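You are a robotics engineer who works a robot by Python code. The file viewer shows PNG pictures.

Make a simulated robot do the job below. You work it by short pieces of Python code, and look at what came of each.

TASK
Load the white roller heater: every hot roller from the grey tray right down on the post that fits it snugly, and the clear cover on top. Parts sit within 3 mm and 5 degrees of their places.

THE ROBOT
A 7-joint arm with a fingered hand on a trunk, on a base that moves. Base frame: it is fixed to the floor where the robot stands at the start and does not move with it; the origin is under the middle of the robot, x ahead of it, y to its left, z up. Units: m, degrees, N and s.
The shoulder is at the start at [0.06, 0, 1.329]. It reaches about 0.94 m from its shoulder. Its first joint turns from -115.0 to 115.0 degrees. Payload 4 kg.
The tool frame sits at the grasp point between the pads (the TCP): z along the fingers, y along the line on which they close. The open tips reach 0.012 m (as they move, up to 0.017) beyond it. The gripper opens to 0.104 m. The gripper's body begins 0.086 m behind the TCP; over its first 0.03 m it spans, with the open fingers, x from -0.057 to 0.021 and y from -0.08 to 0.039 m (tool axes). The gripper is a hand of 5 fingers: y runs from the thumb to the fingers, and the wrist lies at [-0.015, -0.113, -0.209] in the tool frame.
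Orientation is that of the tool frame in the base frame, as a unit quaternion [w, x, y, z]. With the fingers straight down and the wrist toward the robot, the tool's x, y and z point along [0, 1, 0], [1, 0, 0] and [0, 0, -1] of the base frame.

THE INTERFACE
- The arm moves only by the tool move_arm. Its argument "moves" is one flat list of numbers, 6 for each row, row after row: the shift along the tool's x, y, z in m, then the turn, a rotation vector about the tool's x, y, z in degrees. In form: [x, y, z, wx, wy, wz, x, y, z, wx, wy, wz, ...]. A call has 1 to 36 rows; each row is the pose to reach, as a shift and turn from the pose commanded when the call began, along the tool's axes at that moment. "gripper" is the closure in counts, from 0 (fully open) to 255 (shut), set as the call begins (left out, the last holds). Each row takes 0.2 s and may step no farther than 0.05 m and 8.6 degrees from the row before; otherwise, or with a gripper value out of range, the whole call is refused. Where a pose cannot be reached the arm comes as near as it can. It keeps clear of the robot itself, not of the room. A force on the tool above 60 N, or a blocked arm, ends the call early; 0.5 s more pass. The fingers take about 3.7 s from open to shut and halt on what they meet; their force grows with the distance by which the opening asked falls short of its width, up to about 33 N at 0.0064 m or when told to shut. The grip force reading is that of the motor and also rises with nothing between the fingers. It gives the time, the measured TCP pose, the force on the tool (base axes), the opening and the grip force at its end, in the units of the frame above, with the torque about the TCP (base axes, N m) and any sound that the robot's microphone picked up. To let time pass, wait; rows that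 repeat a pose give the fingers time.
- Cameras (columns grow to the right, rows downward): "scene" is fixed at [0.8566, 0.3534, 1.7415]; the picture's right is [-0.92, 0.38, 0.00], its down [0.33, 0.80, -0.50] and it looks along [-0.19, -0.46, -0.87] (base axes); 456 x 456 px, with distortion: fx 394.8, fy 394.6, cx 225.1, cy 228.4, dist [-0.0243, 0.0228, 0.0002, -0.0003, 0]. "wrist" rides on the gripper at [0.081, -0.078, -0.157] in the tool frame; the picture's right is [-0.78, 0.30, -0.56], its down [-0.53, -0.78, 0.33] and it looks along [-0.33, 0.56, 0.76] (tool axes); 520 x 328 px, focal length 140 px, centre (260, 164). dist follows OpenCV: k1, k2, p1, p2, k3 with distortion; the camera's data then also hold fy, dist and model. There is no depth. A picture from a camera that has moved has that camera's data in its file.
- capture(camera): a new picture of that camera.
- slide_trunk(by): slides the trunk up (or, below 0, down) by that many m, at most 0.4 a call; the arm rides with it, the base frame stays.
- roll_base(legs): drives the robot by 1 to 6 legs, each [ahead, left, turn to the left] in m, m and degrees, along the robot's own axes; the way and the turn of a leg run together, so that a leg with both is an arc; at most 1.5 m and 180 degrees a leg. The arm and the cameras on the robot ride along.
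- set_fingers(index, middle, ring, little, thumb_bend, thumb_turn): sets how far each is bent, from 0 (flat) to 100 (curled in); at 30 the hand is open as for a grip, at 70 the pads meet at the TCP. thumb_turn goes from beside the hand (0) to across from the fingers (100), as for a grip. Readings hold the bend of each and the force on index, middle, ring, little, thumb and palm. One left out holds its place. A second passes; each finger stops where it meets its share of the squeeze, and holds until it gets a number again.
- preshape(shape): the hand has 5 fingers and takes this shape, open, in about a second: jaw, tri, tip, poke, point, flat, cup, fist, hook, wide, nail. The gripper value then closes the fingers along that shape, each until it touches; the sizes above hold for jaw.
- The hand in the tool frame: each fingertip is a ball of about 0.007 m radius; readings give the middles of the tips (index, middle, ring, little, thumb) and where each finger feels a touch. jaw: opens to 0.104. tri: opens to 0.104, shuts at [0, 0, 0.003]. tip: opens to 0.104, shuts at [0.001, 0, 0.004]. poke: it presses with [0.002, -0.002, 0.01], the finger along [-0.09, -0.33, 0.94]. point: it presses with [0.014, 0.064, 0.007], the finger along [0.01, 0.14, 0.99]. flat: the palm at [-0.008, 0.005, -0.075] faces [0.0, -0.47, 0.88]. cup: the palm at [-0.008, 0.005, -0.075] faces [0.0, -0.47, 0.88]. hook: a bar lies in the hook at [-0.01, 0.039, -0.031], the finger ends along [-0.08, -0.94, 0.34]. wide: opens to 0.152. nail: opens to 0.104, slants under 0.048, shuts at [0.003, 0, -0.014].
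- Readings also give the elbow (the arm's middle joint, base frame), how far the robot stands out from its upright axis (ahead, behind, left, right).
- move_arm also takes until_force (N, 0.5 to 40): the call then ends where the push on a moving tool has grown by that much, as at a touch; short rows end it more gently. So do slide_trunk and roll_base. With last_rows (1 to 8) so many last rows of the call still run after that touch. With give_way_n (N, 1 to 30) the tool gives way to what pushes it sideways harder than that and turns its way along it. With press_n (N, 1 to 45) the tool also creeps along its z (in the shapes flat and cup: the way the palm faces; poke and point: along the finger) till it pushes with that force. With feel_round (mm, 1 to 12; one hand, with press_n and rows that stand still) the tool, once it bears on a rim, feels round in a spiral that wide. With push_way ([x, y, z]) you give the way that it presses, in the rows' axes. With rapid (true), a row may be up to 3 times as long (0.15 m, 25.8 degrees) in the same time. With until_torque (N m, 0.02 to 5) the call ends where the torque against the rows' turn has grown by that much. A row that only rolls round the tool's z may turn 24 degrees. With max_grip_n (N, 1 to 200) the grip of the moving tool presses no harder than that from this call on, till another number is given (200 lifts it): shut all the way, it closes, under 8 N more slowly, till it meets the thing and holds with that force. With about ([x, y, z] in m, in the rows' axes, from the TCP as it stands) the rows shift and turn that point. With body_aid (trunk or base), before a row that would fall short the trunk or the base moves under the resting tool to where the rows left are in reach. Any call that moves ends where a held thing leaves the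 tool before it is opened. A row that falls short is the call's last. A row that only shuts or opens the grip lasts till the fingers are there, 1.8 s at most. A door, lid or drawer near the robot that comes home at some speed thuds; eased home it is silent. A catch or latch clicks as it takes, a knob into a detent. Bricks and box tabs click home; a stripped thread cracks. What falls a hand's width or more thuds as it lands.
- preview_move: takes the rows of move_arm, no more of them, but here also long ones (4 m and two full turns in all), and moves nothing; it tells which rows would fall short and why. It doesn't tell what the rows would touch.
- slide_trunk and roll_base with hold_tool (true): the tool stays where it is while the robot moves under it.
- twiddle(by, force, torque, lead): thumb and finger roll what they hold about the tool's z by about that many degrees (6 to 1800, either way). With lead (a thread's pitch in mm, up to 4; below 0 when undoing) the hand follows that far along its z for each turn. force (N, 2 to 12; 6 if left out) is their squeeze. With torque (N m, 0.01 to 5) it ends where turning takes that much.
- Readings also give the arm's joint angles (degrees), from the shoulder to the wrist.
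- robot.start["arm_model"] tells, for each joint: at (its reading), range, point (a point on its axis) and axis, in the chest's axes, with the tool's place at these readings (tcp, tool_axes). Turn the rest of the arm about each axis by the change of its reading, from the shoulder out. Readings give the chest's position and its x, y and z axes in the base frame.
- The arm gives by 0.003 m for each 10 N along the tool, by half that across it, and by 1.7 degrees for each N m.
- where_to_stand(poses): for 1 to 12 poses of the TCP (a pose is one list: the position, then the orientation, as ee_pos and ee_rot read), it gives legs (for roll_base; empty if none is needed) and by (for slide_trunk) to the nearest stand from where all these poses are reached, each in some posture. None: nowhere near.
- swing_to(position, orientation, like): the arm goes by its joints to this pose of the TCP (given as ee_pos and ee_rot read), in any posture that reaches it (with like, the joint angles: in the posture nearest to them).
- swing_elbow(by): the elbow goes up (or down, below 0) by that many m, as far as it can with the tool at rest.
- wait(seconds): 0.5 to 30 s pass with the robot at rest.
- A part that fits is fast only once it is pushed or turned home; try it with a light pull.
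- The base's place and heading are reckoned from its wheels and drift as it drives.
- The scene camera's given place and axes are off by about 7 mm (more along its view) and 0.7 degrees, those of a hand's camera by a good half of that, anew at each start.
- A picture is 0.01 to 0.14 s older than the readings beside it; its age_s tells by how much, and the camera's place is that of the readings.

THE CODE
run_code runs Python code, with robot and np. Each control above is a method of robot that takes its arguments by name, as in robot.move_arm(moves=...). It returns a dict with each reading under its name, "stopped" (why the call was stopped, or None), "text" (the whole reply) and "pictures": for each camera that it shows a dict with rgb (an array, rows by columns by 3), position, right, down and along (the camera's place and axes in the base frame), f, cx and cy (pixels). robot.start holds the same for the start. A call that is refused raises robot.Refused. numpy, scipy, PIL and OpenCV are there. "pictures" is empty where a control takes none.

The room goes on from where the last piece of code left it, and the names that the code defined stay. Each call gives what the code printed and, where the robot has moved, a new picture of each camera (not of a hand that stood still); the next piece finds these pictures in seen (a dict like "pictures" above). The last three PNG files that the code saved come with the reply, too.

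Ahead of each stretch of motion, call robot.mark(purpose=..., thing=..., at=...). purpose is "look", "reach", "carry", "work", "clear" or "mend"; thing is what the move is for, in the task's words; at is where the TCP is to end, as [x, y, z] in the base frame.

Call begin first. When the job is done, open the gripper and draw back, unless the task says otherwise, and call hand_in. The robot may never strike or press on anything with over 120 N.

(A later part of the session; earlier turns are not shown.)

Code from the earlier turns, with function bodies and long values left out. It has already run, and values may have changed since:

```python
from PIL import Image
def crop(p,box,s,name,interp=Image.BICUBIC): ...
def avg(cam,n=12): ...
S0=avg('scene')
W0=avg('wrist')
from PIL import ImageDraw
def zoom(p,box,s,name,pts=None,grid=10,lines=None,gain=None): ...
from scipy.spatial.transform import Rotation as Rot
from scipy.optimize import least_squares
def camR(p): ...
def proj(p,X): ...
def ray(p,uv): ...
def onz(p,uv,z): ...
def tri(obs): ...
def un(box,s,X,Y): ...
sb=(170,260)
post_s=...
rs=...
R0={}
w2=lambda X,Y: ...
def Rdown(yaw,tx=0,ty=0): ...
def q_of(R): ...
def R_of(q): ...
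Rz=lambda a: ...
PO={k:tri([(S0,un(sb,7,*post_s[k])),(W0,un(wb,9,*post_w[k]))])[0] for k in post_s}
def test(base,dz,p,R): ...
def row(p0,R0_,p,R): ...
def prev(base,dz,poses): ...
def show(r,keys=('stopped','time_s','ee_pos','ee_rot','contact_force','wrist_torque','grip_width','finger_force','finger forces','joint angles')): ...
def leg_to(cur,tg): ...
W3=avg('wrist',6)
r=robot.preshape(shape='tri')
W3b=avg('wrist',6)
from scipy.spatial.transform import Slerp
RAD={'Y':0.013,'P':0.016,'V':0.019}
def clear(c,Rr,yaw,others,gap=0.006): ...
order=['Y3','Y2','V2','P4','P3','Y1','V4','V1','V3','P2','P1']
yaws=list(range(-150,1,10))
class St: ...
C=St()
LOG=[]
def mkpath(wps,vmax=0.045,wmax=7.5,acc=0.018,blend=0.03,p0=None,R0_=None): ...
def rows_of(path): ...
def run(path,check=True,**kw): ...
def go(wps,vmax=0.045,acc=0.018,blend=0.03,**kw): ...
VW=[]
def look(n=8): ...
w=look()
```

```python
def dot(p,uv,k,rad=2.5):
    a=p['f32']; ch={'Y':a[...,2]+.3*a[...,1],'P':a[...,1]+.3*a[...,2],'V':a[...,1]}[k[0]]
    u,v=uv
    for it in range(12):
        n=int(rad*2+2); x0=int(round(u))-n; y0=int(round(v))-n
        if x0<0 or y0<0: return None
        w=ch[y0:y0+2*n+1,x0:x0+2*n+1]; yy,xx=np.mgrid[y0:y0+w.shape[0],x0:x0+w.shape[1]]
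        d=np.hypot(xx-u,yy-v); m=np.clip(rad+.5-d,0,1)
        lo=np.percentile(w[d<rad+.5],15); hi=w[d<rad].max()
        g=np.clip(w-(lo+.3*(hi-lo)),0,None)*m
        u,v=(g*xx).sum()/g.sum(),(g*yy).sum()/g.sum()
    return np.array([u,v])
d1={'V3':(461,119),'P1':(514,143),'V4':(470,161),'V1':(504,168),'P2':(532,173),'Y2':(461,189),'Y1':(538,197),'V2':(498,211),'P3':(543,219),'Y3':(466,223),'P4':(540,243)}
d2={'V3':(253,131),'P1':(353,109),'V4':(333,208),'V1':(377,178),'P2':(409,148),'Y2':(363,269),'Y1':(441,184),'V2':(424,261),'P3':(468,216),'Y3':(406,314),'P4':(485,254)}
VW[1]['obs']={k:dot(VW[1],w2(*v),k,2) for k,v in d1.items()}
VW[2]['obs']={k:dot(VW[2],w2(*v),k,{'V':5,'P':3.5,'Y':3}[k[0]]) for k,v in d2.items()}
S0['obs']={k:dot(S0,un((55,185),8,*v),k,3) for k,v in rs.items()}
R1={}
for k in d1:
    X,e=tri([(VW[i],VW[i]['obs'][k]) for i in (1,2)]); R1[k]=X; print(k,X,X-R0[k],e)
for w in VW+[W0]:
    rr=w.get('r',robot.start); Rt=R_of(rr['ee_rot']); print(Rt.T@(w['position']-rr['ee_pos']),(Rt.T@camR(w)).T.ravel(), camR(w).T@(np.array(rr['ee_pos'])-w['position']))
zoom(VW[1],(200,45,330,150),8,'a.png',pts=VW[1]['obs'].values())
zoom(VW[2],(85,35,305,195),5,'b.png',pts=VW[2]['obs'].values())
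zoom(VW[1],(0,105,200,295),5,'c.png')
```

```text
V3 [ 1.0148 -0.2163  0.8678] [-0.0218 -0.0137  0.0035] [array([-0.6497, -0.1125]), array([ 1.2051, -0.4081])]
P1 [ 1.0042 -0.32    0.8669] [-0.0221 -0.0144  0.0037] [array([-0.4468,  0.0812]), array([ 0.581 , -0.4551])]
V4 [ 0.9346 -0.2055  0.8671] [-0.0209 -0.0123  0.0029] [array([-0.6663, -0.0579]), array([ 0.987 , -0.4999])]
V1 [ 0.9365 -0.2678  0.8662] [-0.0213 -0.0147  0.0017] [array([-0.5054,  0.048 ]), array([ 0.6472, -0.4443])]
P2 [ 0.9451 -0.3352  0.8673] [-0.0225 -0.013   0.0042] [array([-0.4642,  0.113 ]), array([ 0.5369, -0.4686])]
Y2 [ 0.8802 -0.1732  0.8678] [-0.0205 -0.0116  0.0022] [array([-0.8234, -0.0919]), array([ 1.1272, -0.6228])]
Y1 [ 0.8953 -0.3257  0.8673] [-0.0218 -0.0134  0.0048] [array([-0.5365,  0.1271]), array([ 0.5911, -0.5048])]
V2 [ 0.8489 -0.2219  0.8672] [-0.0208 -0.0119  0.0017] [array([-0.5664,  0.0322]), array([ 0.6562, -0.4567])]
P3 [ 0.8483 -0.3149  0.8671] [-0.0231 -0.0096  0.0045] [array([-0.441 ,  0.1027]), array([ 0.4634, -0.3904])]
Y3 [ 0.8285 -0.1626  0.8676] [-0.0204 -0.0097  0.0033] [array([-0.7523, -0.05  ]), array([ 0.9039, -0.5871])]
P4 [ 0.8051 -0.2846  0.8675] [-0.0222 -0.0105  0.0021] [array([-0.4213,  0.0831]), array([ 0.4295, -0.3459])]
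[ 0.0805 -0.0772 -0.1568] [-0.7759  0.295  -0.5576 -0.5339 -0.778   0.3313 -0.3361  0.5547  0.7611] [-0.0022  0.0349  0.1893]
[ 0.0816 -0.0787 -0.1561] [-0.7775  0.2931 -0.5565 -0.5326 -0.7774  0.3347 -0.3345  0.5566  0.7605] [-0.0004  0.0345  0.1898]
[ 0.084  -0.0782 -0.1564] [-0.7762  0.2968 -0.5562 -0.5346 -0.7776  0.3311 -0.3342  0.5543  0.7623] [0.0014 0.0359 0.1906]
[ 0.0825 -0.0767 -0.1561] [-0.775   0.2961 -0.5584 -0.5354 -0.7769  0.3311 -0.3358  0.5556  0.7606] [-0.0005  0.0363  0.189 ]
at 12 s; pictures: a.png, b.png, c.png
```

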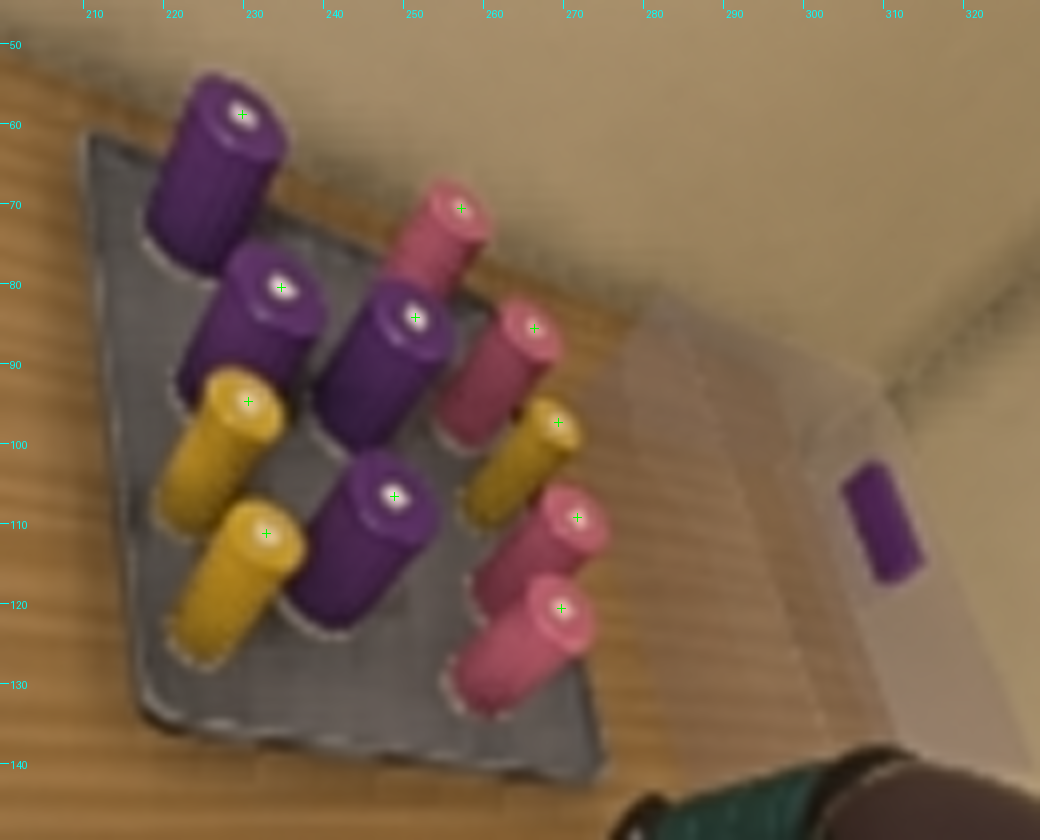

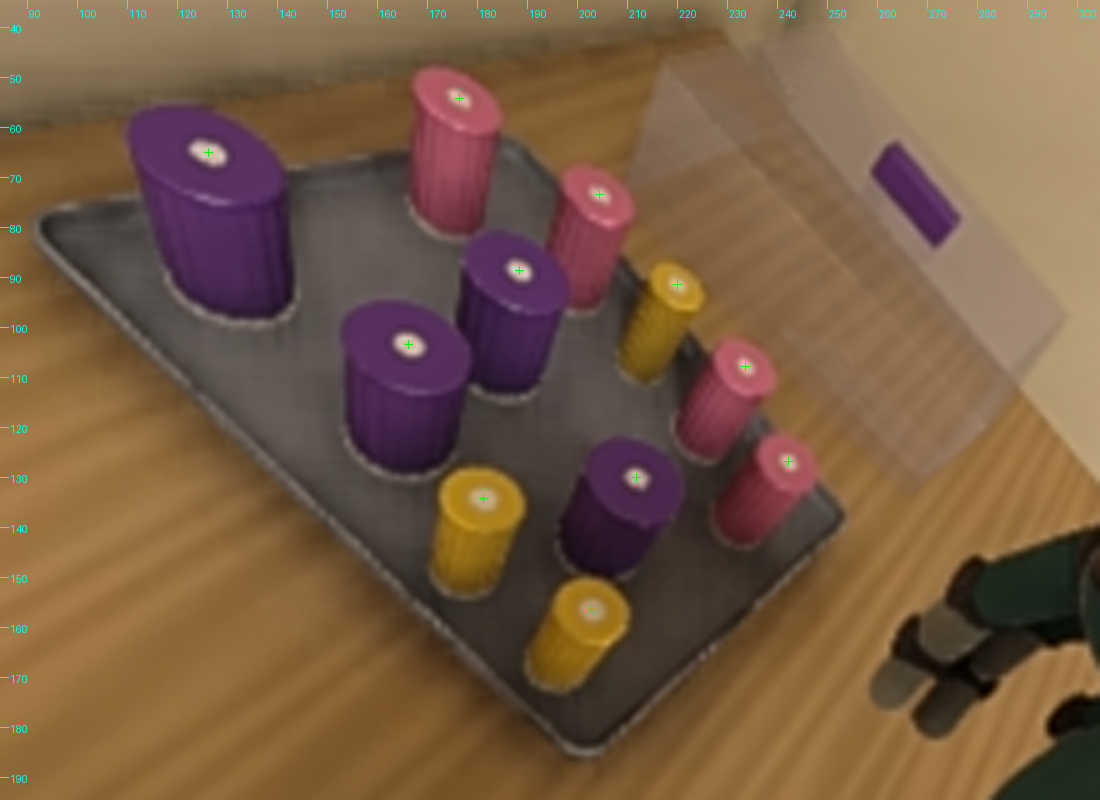

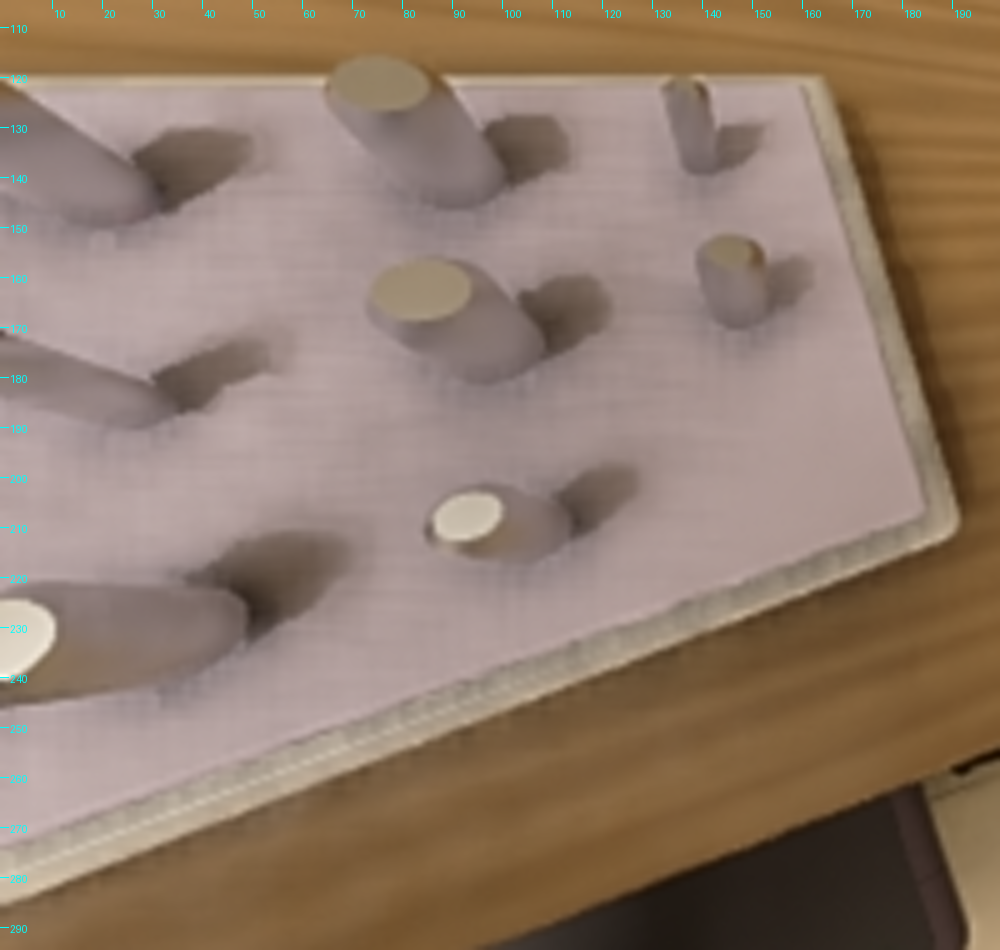

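```python
robot.mark(purpose='reach',thing='yellow hot roller',at=[0.828,-0.163,0.857])
go([([0.828,-0.163,0.90],Rdown(-132))]); w=look(); print(C.last['fingertips'],C.last['elbow'])
zoom(w,(0,0,520,328),2,'b.png',grid=50,pts=proj(w,np.array(list(R1.values()))))
tips=np.array(C.last['ee_pos'])+np.array(C.last['fingertips'])@R_of(C.last['ee_rot']).T
zoom(w,(200,140,310,250),9,'a.png',pts=proj(w,np.r_[tips,np.array(list(R1.values()))]))
```

```text
t 14.6 stop None pos [0.827, -0.1649, 0.9017] dev mm [-1.  -1.9  1.7] deg [-0.16  0.55 -0.09] F [0.4, -0.6, 1.8] w 0.0419 ff [0.0, 0.0, 0.0, 0.0, 0.1, 0.0] q [-51.9, 86.3, -78.5, 76.7, 46.6, 68.4, 78.1] {"joints allow a turn about the tool's z of": [90.0, -290.0]}
[[0.0093, 0.0274, 0.0025], [-0.0097, 0.029, 0.0038], [-0.0248, -0.008, -0.0554], [-0.0377, -0.0079, -0.0623], [-0.0001, -0.0296, 0.0035]] [0.7412, 0.2422, 1.1742]
at 15 s; pictures: scene, wrist, b.png, a.png
```

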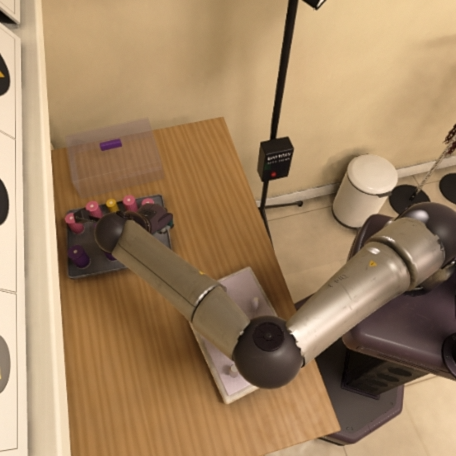

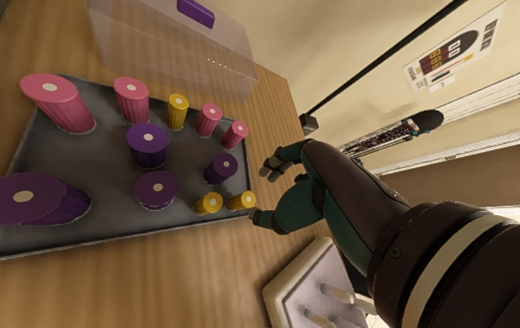

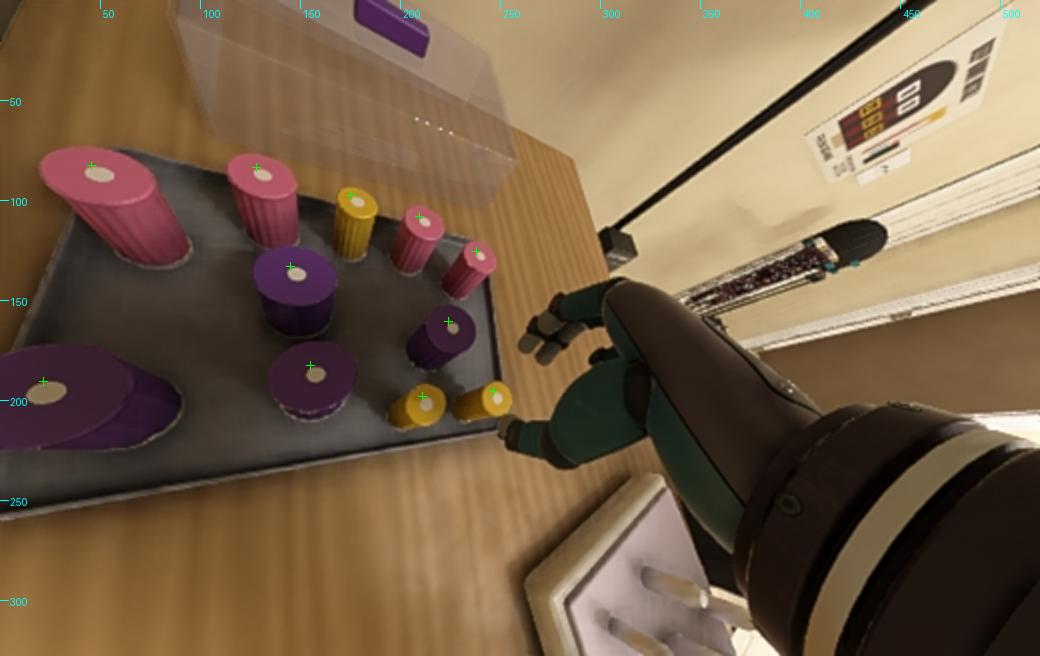

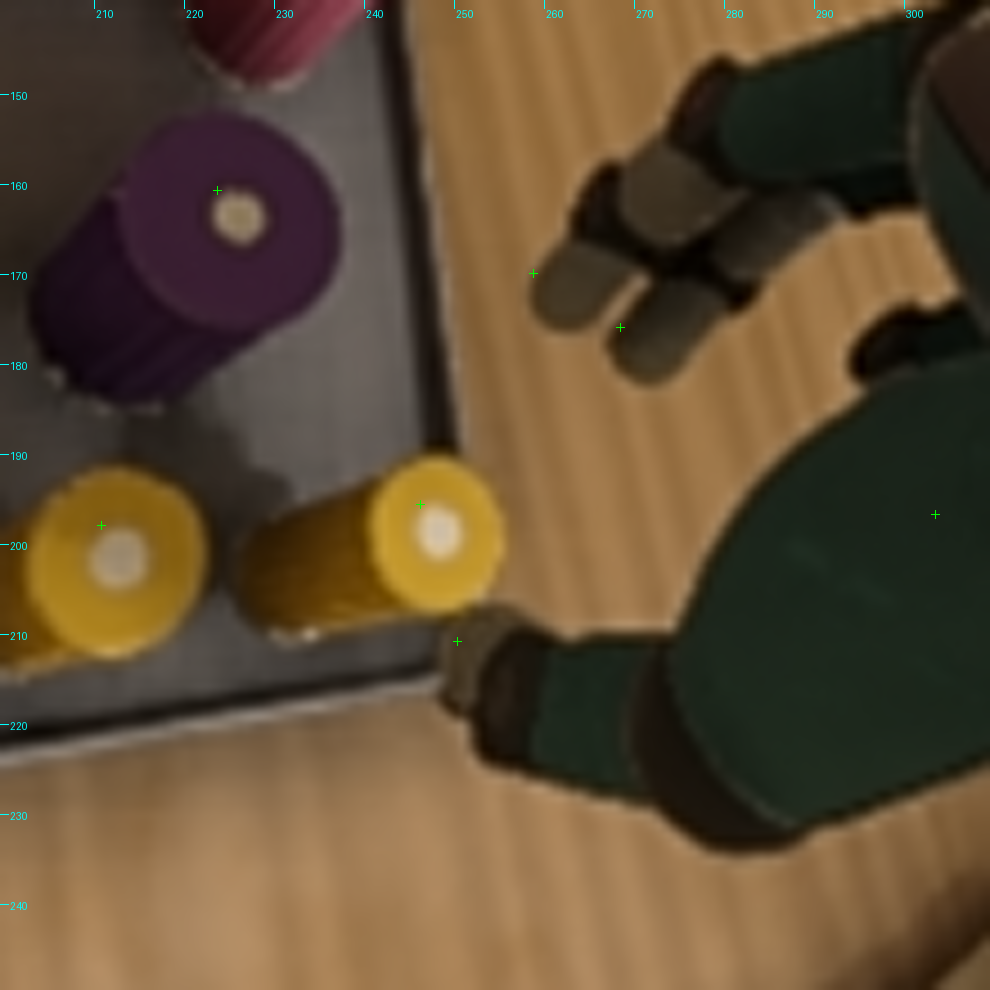

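```python
def dot2(p,X,k,uv=None):
    # white dot centre, using its projected ellipse as window
    a=p['f32']; ch={'Y':a[...,2]+.3*a[...,1],'P':a[...,1]+.3*a[...,2],'V':a[...,1]}[k[0]]
    c=proj(p,X); J=np.array([proj(p,X+[1e-3,0,0])-c,proj(p,X+[0,1e-3,0])-c]).T*1e3
    Ji=np.linalg.inv(J); u,v=c if uv is None else uv
    n=int(np.abs(J).sum(1).max()*0.009+3)
    for it in range(12):
        x0=max(0,int(round(u))-n); y0=max(0,int(round(v))-n)
        w=ch[y0:y0+2*n+1,x0:x0+2*n+1]; yy,xx=np.mgrid[y0:y0+w.shape[0],x0:x0+w.shape[1]]
        d=np.linalg.norm(np.stack([xx-u,yy-v],-1)@Ji.T,axis=-1)
        if (d<0.004).sum()<2: return None
        lo=np.median(w[(d>0.0055)&(d<0.0085)]); hi=np.percentile(w[d<0.004],75)
        if hi-lo<15: return None
        g=np.clip((w-lo)/(hi-lo)-.2,0,.6)*(d<0.007)
        u,v=(g*xx).sum()/g.sum(),(g*yy).sum()/g.sum()
    return np.array([u,v])
d3={'V3':(46,392),'P1':(99,174),'V4':(316,374),'V1':(296,274),'P2':(262,174),'Y2':(426,404),'Y1':(357,202),'V2':(453,328),'P3':(424,222),'Y3':(497,398),'P4':(480,256)}
VW[3]['obs']={k:dot2(VW[3],R1[k],k,w2(*v)) for k,v in d3.items()}
VW[2]['obs']={k:dot2(VW[2],R1[k],k,v) for k,v in VW[2]['obs'].items()}
VW[1]['obs'].update({k:np.array(un((0,105),5,*v)) for k,v in {'L1':(380,83),'L2':(423,290),'M2':(468,516),'M1':(727,251),'S1':(683,88)}.items()})
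S0['obs'].update({k:np.array(un(sb,7,*v)) for k,v in post_s.items()})
TIPOBS=[(np.array(VW[3]['r']['fingertips'][i]),np.array(un((200,140),9,*v))) for i,v in ((0,(571,291)),(1,(650,343)),(4,(491,657)))]
Rc0=Rot.from_matrix([R_of(w['r']['ee_rot']).T@camR(w) for w in VW]).mean().as_matrix(); tc0=np.array([0.081,-0.078,-0.157])
rv=lambda v:Rot.from_rotvec(v).as_matrix()
def mkcam(p,R,f,cx,cy,base=None):
    d=dict(base) if base else {}
    d.update(position=p,right=R[:,0],down=R[:,1],along=R[:,2],f=f,cx=cx,cy=cy); return d
PT={k:v.copy() for k,v in R1.items()}; PT.update({k:v+[-0.02,-0.008,0.003] for k,v in PO.items()})
HE=St()
def isroller(k): return k[0] in 'YPV'
def BA(views,verbose=True):
    keys=list(PT); nv=len(views)
    def unpack(x):
        tc=tc0+x[0:3]; Rc=Rc0@rv(x[3:6]); K=(140.2+x[6],259.5+x[7],163.5+x[8])
        sc=mkcam(S0['position']+[-0.02,-0.01,0]+x[9:12],camR(S0)@rv(x[12:15]),S0['f'],S0['cx'],S0['cy'],S0)
        pts={k:np.array([x[17+2*i],x[18+2*i],x[15] if isroller(k) else x[16]]) for i,k in enumerate(keys)}
        o=17+2*len(keys); T=[]
        for j,w in enumerate(views):
            T.append((np.array(w['r']['ee_pos'])+x[o+6*j:o+6*j+3],rv(x[o+6*j+3:o+6*j+6])@R_of(w['r']['ee_rot'])))
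        return tc,Rc,K,sc,pts,T
    def res(x,det=False):
        tc,Rc,K,sc,pts,T=unpack(x); out=[x[0:3]/0.004,x[3:6]/0.007,x[6:9]/[0.3,.5,.5],x[9:12]/0.02,x[12:15]/0.03]; D=[]
        hc=mkcam(tc,Rc,*K)
        e=np.array([proj(hc,X)-uv for X,uv in TIPOBS]); out.append(e.ravel()/0.3); D.append(('tips',e))
        ks=list(S0['obs']); e=proj(sc,[pts[k] for k in ks])-[S0['obs'][k] for k in ks]; out.append((e/np.array([[.15 if isroller(k) else .3] for k in ks])).ravel()); D.append(('scene',e))
        o=17+2*len(keys)
        for j,(w,(p,R)) in enumerate(zip(views,T)):
            out+=[x[o+6*j:o+6*j+3]/0.0007,x[o+6*j+3:o+6*j+6]/0.002]
            out+=[(p+R@tc0-w['position'])/0.001,Rot.from_matrix(R@Rc0@camR(w).T).as_rotvec()/0.002]
            c=mkcam(p+R@tc,R@Rc,*K); ks=[k for k in w['obs'] if w['obs'][k] is not None]
            e=proj(c,[pts[k] for k in ks])-[w['obs'][k] for k in ks]; out.append((e/np.array([[.15 if isroller(k) else .3] for k in ks])).ravel()); D.append((j,e))
        return D if det else np.concatenate(out)
    x0=np.r_[np.zeros(15),PT['Y3'][2],PT['S1'][2],np.array([PT[k][:2] for k in keys]).ravel(),np.zeros(6*nv)]
    s=least_squares(res,x0,loss='soft_l1',f_scale=2,x_scale='jac'); x=s.x
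    tc,Rc,K,sc,pts,T=unpack(x); HE.t,HE.R,HE.K,HE.sc=tc,Rc,K,sc; PT.update(pts)
    sd=np.sqrt(np.diag(np.linalg.inv(s.jac.T@s.jac)))
    for w,(p,R) in zip(views,T): w['T']=(p,R); w['cam']=mkcam(p+R@tc,R@Rc,*K,base={'f32':w['f32']})
    if verbose:
        print('he',x[:3]*1e3,sd[:3]*1e3,np.degrees(x[3:6]),K,'z',x[15:17],sd[15:17]); print('scene',x[9:12],np.degrees(x[12:15]))
        for n,e in res(x,True): print(n,len(e),np.sqrt((e**2).mean()).round(3),np.abs(e).max().round(2))
        for w,(p,R) in zip(views,T): print('fit-read',((p-w['r']['ee_pos'])*1e3).round(1),np.degrees(Rot.from_matrix(R@R_of(w['r']['ee_rot']).T).as_rotvec()).round(2),'fit-cam',((p+R@tc0-w['position'])*1e3).round(1),'fit-cmd',((p-w['cmd'][0])*1e3).round(1),np.degrees(Rot.from_matrix(R@w['cmd'][1].T).as_rotvec()).round(2))
BA(VW[1:4])
for k in PT: print(k,PT[k])
```

```text
he [3.9287 0.505  3.2291] [0.9627 0.8048 1.3203] [ 0.2601 -0.3983 -0.1623] (np.float64(140.2358582892174), np.float64(259.3497050826027), np.float64(163.492871254973)) z [0.8665 0.8963] [0.001  0.0015]
scene [ 0.0169 -0.0011 -0.0007] [0.3224 0.6316 0.7556]
tips 3 0.337 0.73
scene 22 0.108 0.39
0 16 0.102 0.31
1 11 0.033 0.06
2 11 0.051 0.12
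fit-read [0.  0.2 0.2] [-0.07 -0.08 -0.1 ] fit-cam [ 0.1 -0.5  1. ] fit-cmd [ 0.  -1.2  0.3] [-0.16  0.14  0.33]
fit-read [ 0.7 -0.1  0.1] [ 0.03  0.04 -0.03] fit-cam [-2.1 -0.7  0.7] fit-cmd [ 0.3 -0.   0.5] [0.01 0.38 0.01]
fit-read [-0.4  0.5 -1.6] [-0.02 -0.06  0.16] fit-cam [ 0.8 -0.1  0.1] fit-cmd [-1.4 -1.4  0.1] [-0.18  0.49  0.07]
V3 [ 1.0178 -0.2137  0.8665]
P1 [ 1.0061 -0.3159  0.8665]
V4 [ 0.937  -0.2026  0.8665]
V1 [ 0.9384 -0.2637  0.8665]
P2 [ 0.9475 -0.3315  0.8665]
Y2 [ 0.8831 -0.1708  0.8665]
Y1 [ 0.8978 -0.3218  0.8665]
V2 [ 0.8515 -0.2191  0.8665]
P3 [ 0.8513 -0.3114  0.8665]
Y3 [ 0.8313 -0.1604  0.8665]
P4 [ 0.8081 -0.2821  0.8665]
S1 [0.7758 0.0336 0.8963]
M1 [0.723  0.0315 0.8963]
M2 [0.666  0.0855 0.8963]
L1 [0.7749 0.0899 0.8963]
L2 [0.7203 0.0876 0.8963]
L3 [0.6636 0.142  0.8963]
S2 [0.7185 0.1443 0.8963]
M3 [0.7723 0.1458 0.8963]
S3 [0.6621 0.1982 0.8963]
M4 [0.7153 0.2    0.8963]
L4 [0.7701 0.2021 0.8963]
at 15 s; pictures: none, as the robot has not moved
```

```python
from scipy.ndimage import map_coordinates
def edge_find(img,uv,nrm,rng=2.0):
    t=np.arange(-rng-.5,rng+.51,0.25); P=uv[:,None,:]+t[None,:,None]*nrm[:,None,:]
    pr=np.stack([map_coordinates(img[...,c],[P[...,1],P[...,0]],order=1,mode='nearest') for c in range(img.shape[2])],-1)
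    g=np.linalg.norm(pr[:,4:]-pr[:,:-4],axis=-1); tt=t[2:-2]
    i=(g*np.exp(-(tt/rng)**2*.4)).argmax(1); m=g[np.arange(len(g)),i]
    wgt=np.clip(g-.6*m[:,None],0,None)*(np.abs(tt[None]-tt[i][:,None])<=1.0)
    off=(wgt*tt).sum(1)/(wgt.sum(1)+1e-9)
    ok=(i>0)&(i<len(tt)-1)&(uv[:,0]>3)&(uv[:,1]>3)&(uv[:,0]<img.shape[1]-4)&(uv[:,1]<img.shape[0]-4)
    return uv+off[:,None]*nrm,m*ok
def cyl_contour(cam,top,bot,Rr,parts='tsb',n=24):
    top=np.array(top);bot=np.array(bot); a=top-bot; a/=np.linalg.norm(a)
    v=cam['position']-top; v=v-a*(v@a); D=np.linalg.norm(v); e1=v/D; e2=np.cross(a,e1); ph=np.arccos(min(Rr/D,.95))
    P=[];T=[];Lb=[]
    def arc(c,ths,l):
        for th in ths: P.append(c+Rr*(np.cos(th)*e1+np.sin(th)*e2)); T.append(-np.sin(th)*e1+np.cos(th)*e2); Lb.append(l)
    if 't' in parts: arc(top,np.linspace(0,2*np.pi,n+8,endpoint=False),'t')
    if 's' in parts:
        for s in(-1,1):
            for u in np.linspace(.05,.95,n*2//3): P.append(top+(bot-top)*u+Rr*(np.cos(ph)*e1+s*np.sin(ph)*e2)); T.append(a); Lb.append('s')
    if 'b' in parts: arc(bot,np.linspace(-ph,ph,n),'b')
    return np.array(P),np.array(T),np.array(Lb)
def uvn(cam,P,T):
    uv=proj(cam,P); d=proj(cam,P+1e-4*T)-uv; d/=np.linalg.norm(d,axis=1)[:,None]; return uv,np.c_[d[:,1],-d[:,0]]
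def edgefit(cams,model,x0,prior=None,rngs=(3,2,1.5,1.5),gmin=8,sig=0.3):
    x=np.array(x0,float)
    for rng in rngs:
        ob=[]
        for c in cams:
            m=model(c,x); uv,nr=uvn(c,m[0],m[1]); e,g=edge_find(c['f32'],uv,nr,rng); w=np.clip(g/25,0,1)*(g>gmin)
            if len(m)>2: w=w*m[2]
            ob.append((e,nr,w))
        def res(x):
            o=[((proj(c,model(c,x)[0])-e)*nr).sum(1)*w/sig for c,(e,nr,w) in zip(cams,ob)]
            if prior is not None: o.append(prior(x))
            return np.concatenate(o)
        s=least_squares(res,x,loss='cauchy',x_scale=1e-3); x=s.x
    return x,ob,s
c3=VW[3]['cam']; c2=VW[2]['cam']; pts=[]
for k in R1:
    def model(c,x): return cyl_contour(c,[x[0],x[1],x[2]],[x[0],x[1],x[3]],x[4])[:2]
    x,ob,s=edgefit([c2,c3],model,[*PT[k][:2],0.866,0.805,RAD[k[0]]])
    print(k,((x[:2]-PT[k][:2])*1e3).round(1),x[2:],np.median(np.abs(s.fun)).round(2)); pts+=list(proj(c3,model(c3,x)[0]))
def zoomd(p,box,s,name,pts,gamma=1,pts2=None):
    q={'f32':255*(np.clip(p['f32'],0,255)/255)**gamma}; zoom(q,box,s,name)
    im=Image.open(name); d=ImageDraw.Draw(im)
    for P_,col in((pts,(0,255,0)),(pts2,(255,0,0))):
        if P_ is None: continue
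        for u,v in P_:
            X,Y=(u-box[0]+.5)*s-.5,(v-box[1]+.5)*s-.5; d.ellipse([X-1,Y-1,X+1,Y+1],fill=col)
    im.save(name)
zoomd(c3,(105,70,270,225),6,'a.png',pts,.7)
```

```text
V3 [-0.4  0.2] [0.8658 0.8103 0.0193] 0.4
P1 [-0.2  0. ] [0.8658 0.8103 0.0159] 0.84
V4 [ 0.5 -1. ] [0.8635 0.8091 0.0193] 0.61
V1 [-0.1  0.5] [0.8658 0.8107 0.0192] 0.45
P2 [-0.1  0.6] [0.8662 0.8113 0.0158] 0.61
Y2 [-0.3  0.2] [0.8662 0.8039 0.0126] 0.76
Y1 [-0.4  0.3] [0.8657 0.8053 0.0126] 0.81
V2 [-0.2 -0.5] [0.8647 0.8093 0.0194] 0.49
P3 [-0.5  0.1] [0.8659 0.8097 0.0157] 0.72
Y3 [-0.3  0.2] [0.8661 0.804  0.0126] 0.52
P4 [-0.4  0.4] [0.8662 0.8109 0.0157] 0.47
at 15 s; pictures: a.png
```

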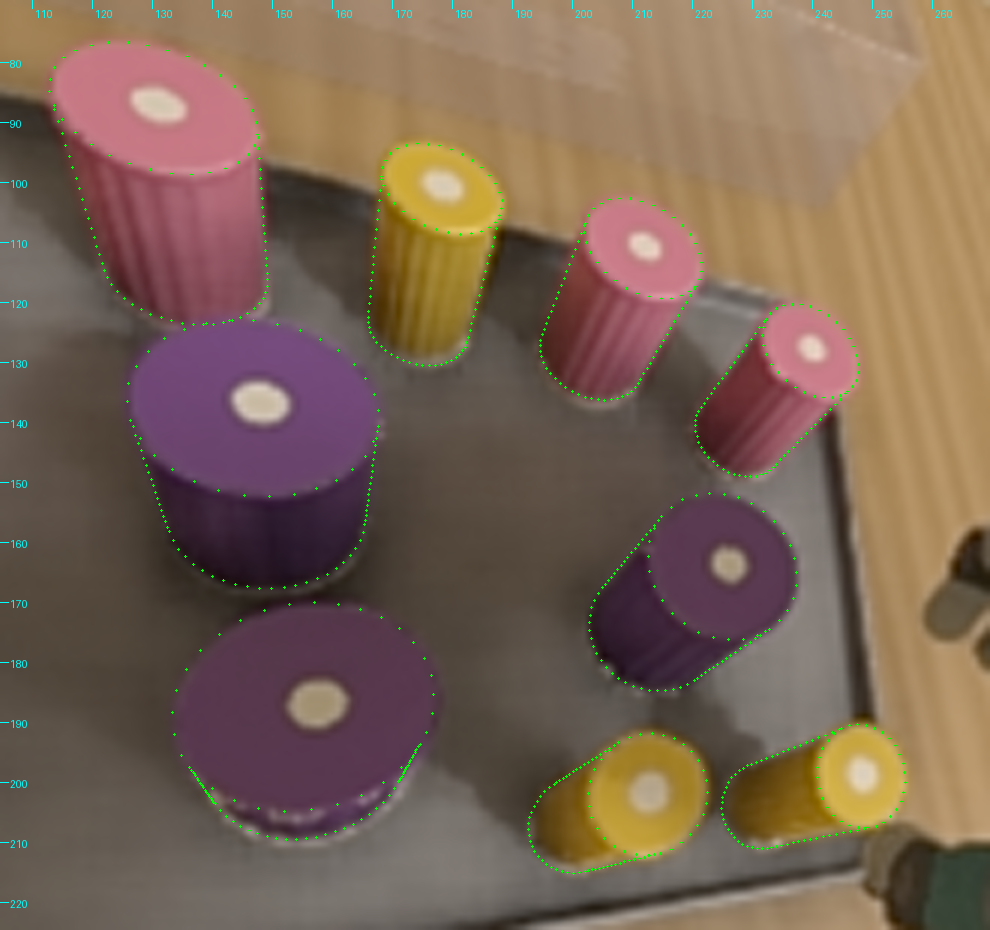

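```python
RAD={'Y':0.0126,'P':0.0157,'V':0.0193}; HR=0.060
hc=mkcam(HE.t,HE.R,*HE.K)
o,d=ray(hc,(299.5,179.5)); print('ring knuckle',o+d*(-0.027-o[0])/d[0])
TRAY=list(R1)
def setoff(w):
    p,R=w['T']; C.dp=p-w['cmd'][0]; C.dR=R@w['cmd'][1].T
def tru(p,R): return (np.array(p)-C.dp,C.dR.T@R)
def readT(w):
    R=Rot.from_matrix([R_of(w['r']['ee_rot']),camR(w)@Rc0.T]).mean().as_matrix()
    return .6*np.array(w['r']['ee_pos'])+.4*(w['position']-R@tc0),R
def camT(w,p,R): return mkcam(p+R@HE.t,R@HE.R,*HE.K,base={'f32':w['f32']})
def fixview(w,skip=()):
    p0,R0_=readT(w); c=camT(w,p0,R0_); obs={}
    for k in TRAY:
        if k in skip: continue
        uv=proj(c,PT[k])
        if (PT[k]-c['position'])@c['along']<0.03 or not(12<uv[0]<508 and 12<uv[1]<316): continue
        o=dot2(c,PT[k],k)
        if o is not None and np.linalg.norm(onz(c,o,PT[k][2])-PT[k])<0.004: obs[k]=o
    def res(x):
        c=camT(w,p0+x[:3],rv(x[3:])@R0_)
        return np.r_[x[:3]/0.0007,x[3:]/0.0015,np.array([(proj(c,PT[k])-obs[k])/0.15 for k in obs]).ravel()]
    s=least_squares(res,np.zeros(6),loss='soft_l1',x_scale=1e-3); x=s.x
    w['obs']=obs; w['T']=(p0+x[:3],rv(x[3:])@R0_); w['cam']=camT(w,*w['T']); setoff(w)
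    print('fix',(x[:3]*1e3).round(1),np.degrees(x[3:]).round(2),{k:float(np.linalg.norm(e).round(2)) for k,e in zip(obs,s.fun[6:].reshape(-1,2)*.15)},'off',(C.dp*1e3).round(1),np.degrees(Rot.from_matrix(C.dR).as_rotvec()).round(2))
setoff(VW[3])
ZG=0.854
def grasp_pose(k,yaw,z=None):
    R=Rdown(yaw); return np.r_[PT[k][:2],ZG if z is None else z]-R@[0,0.0004,0],R
g=grasp_pose('Y3',-132)
go([tru(g[0]+[0,0,.03],g[1]),tru(*g)],vmax=0.02,acc=0.012,blend=0.005); w=look(); fixview(w)
print('roller in tool',w['T'][1].T@(PT['Y3']-w['T'][0]))
zoomd(w,(200,140,310,250),9,'a.png',proj(hc,np.array(C.last['fingertips'])),.7)
```

```text
ring knuckle [-0.027   0.0243 -0.0356]
t 16.1 stop None pos [0.8338, -0.159, 0.8529] dev mm [ 0.9 -0.2 -1. ] deg [-0.07  0.45 -0.02] F [-0.2, 0.1, 0.8] w 0.0419 ff [0.0, 0.0, 0.1, 0.0, 0.0, 0.1] q [-51.2, 89.8, -75.0, 74.7, 48.3, 65.6, 81.4] {"joints allow a turn about the tool's z of": [90.0, -290.0]}
fix [-0.3 -0.5 -0.1] [-0.01 -0.04 -0.  ] {'P1': 0.05, 'V4': 0.06, 'V1': 0.07, 'P2': 0.06, 'Y2': 0.09, 'Y1': 0.04, 'V2': 0.04, 'P3': 0.03, 'Y3': 0.07, 'P4': 0.13} off [ 0.2 -1.1 -1.2] [-0.04  0.37  0.11]
roller in tool [-0.001   0.0016 -0.0139]
at 16 s; pictures: scene, wrist, a.png
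```

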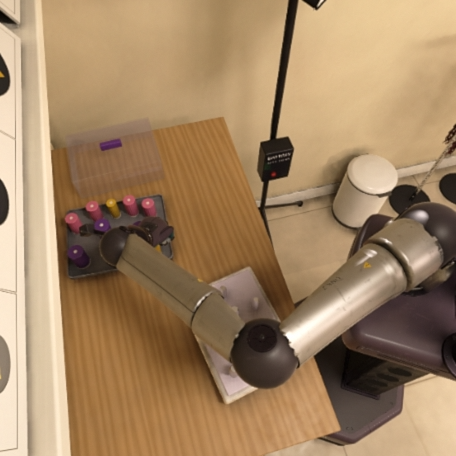

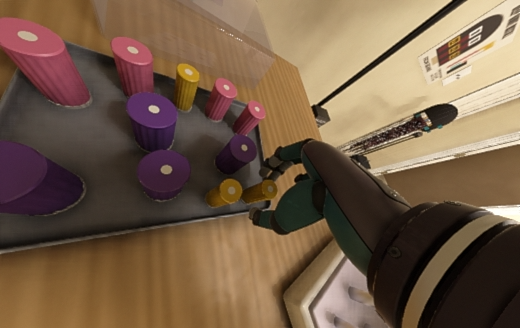

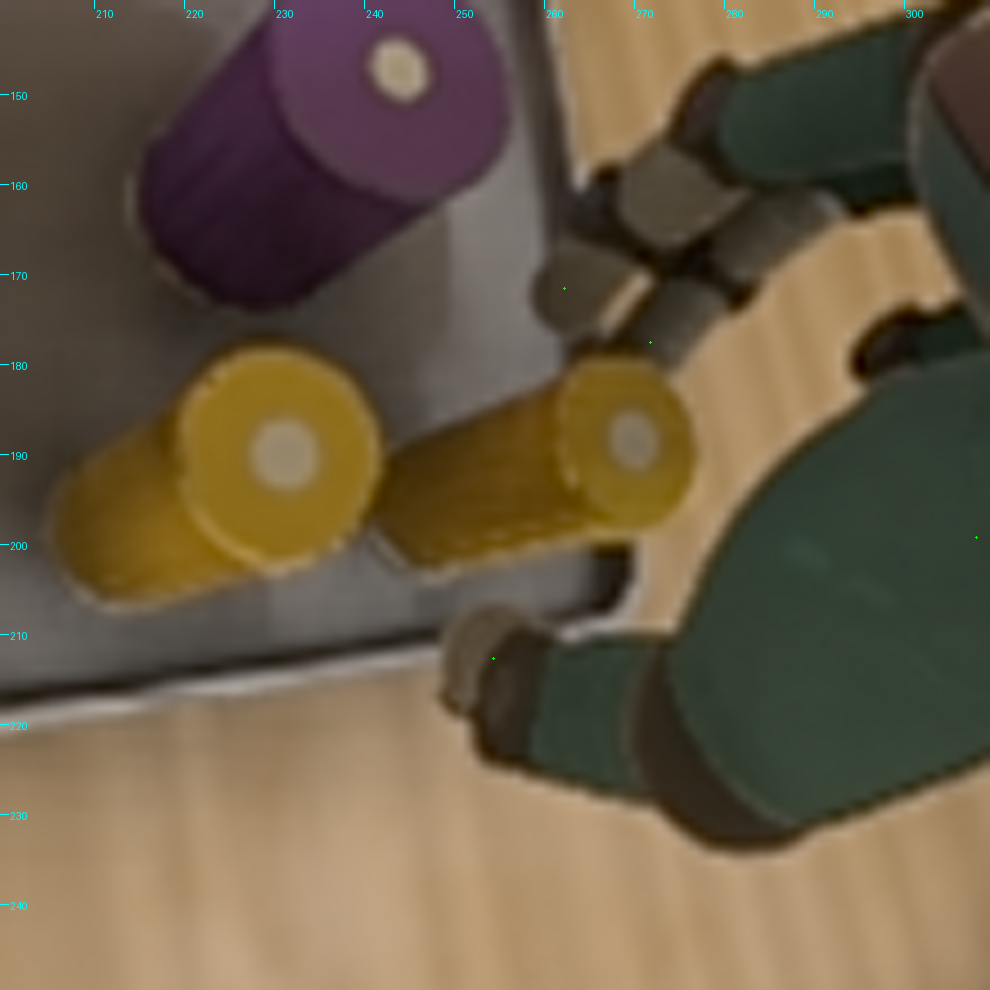

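```python
ZG=0.852
g=grasp_pose('Y3',-132); t=tru(*g)
r=run([t,t,t,t,t],gripper=255,max_grip_n=14); print(r['text'])
w=look(); fixview(w,skip=['Y3'])
o=dot2(w['cam'],PT['Y3'],'Y3'); print('top moved',(onz(w['cam'],o,PT['Y3'][2])-PT['Y3'])*1e3)
print('roller in tool',w['T'][1].T@(PT['Y3']-w['T'][0]))
zoomd(w,(200,140,310,250),9,'a.png',proj(hc,np.array(C.last['fingertips'])),.7)
```

```text
t 17.6 stop None pos [0.8315, -0.1603, 0.8527] dev mm [ 0.2 -1.3 -0.5] deg [0.13 0.18 0.17] F [0.1, 0.3, -0.3] w 0.0167 ff [5.2, 4.0, 0.0, 0.1, 9.0, 0.0] q [-51.4, 89.8, -74.9, 75.1, 48.4, 65.3, 81.3] {'mean force': [0.11, -0.21, 0.15], 'touch': [[0.0068, 0.0124, 0.0035], [-0.0075, 0.0105, 0.0037], None, None, [0.0017, -0.0124, 0.0032]], "joints allow a turn about the tool's z of": [90.0, -290.0]}
time_s: 17.6
ee_pos: [0.8315, -0.1603, 0.8527]
ee_rot: [-0.002, 0.934, -0.358, 0.001]
contact_force: [0.1, 0.3, -0.3]
mean force: [0.11, -0.21, 0.15]
wrist_torque: [0.02, -0.01, 0.0]
grip_width: 0.0167
finger_force: 9.6
shape: tri
bend: [62.0, 64.0, 97.0, 98.0, 63.0, 100.0]
finger forces: [5.2, 4.0, 0.0, 0.1, 9.0, 0.0]
fingertips: [[0.0085, 0.0155, 0.0042], [-0.0083, 0.0148, 0.0038], [-0.0249, -0.0068, -0.0585], [-0.0359, -0.0079, -0.0656], [-0.0008, -0.0169, 0.0036]]
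touch: [[0.0068, 0.0124, 0.0035], [-0.0075, 0.0105, 0.0037], -, -, [0.0017, -0.0124, 0.0032]]
joint angles: [-51.4, 89.8, -74.9, 75.1, 48.4, 65.3, 81.3]
elbow: [0.7413, 0.2394, 1.1469]
joints allow a turn about the tool's z of: [90.0, -290.0]
trunk travel left (down, up): [-0.73, 0.26]
robot x, y, heading: [0.3503, 0.2145, -40.7]
stands out: [0.639, 0.276, 0.348, 0.276]
chest position: [0.3556, 0.2118, 1.1498]
chest axes: [[0.7594, -0.6507, -0.0018], [0.6507, 0.7594, -0.0017], [0.0025, 0.0001, 1.0]]
fix [-0.1  0.3 -0.4] [-0.03  0.01  0.02] {'P1': 0.05, 'V4': 0.07, 'V1': 0.09, 'P2': 0.1, 'Y2': 0.09, 'Y1': 0.09, 'V2': 0.13, 'P3': 0.03, 'P4': 0.12} off [-0.1 -0.6 -1.6] [0.11 0.23 0.19]
top moved [ 0.5554 -0.2313  0.    ]
roller in tool [ 0.0005  0.0005 -0.0149]
at 18 s; pictures: scene, wrist, a.png
```

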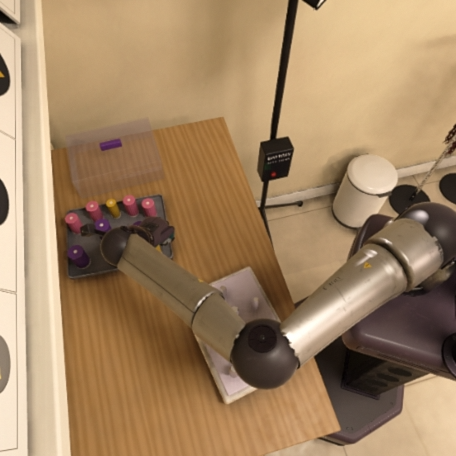

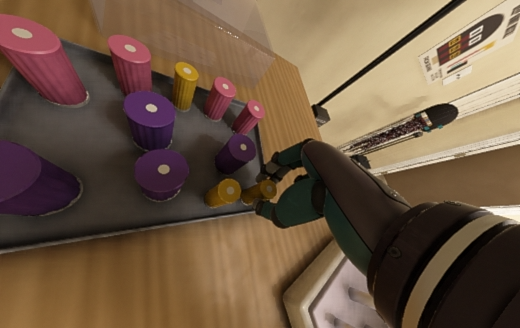

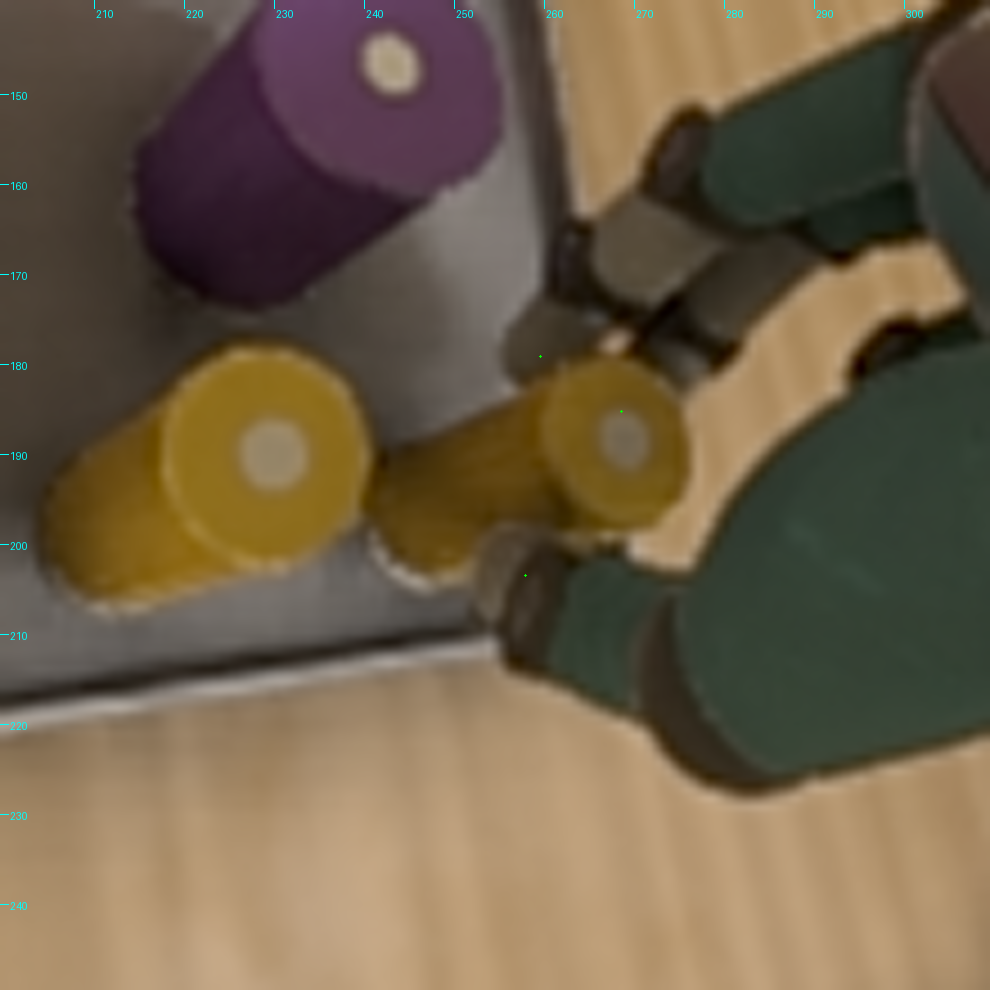

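```python
TRAY.remove('Y3'); YH=-132.4
robot.mark(purpose='carry',thing='yellow hot roller',at=[*map(float,PT['S1'][:2]),0.89])
p=C.p
go([(p+[0,0,.075],C.R),tru([0.80,-0.06,0.972],Rdown(YH)),tru([*PT['S1'][:2],0.953],Rdown(YH))])
w=look(); print(C.last['elbow']); c=camT(w,*readT(w))
POSTS=list(PO)
zoom(w,(0,0,520,328),2,'b.png',grid=50,pts=proj(c,np.array([PT[k] for k in POSTS])))
zoomd(w,(200,140,400,328),5,'a.png',proj(c,np.array([PT[k] for k in POSTS])),.8)
```

```text
t 19.9 stop None pos [0.775, 0.0328, 0.9529] dev mm [-0.9 -1.4 -1.7] deg [0.17 0.08 0.13] F [0.1, -0.6, -0.7] w 0.0158 ff [8.0, 6.8, 0.1, 0.0, 13.3, 0.0] q [-85.0, 79.3, -83.7, 101.7, 43.8, 75.1, 84.0] {'touch': [[0.0056, 0.0129, 0.0039], [-0.0085, 0.0111, 0.0039], None, None, [0.0005, -0.0105, 0.0031]], "joints allow a turn about the tool's z of": [110.0, -340.0]}
[0.6434, 0.4135, 1.2137]
at 20 s; pictures: scene, wrist, b.png, a.png
```

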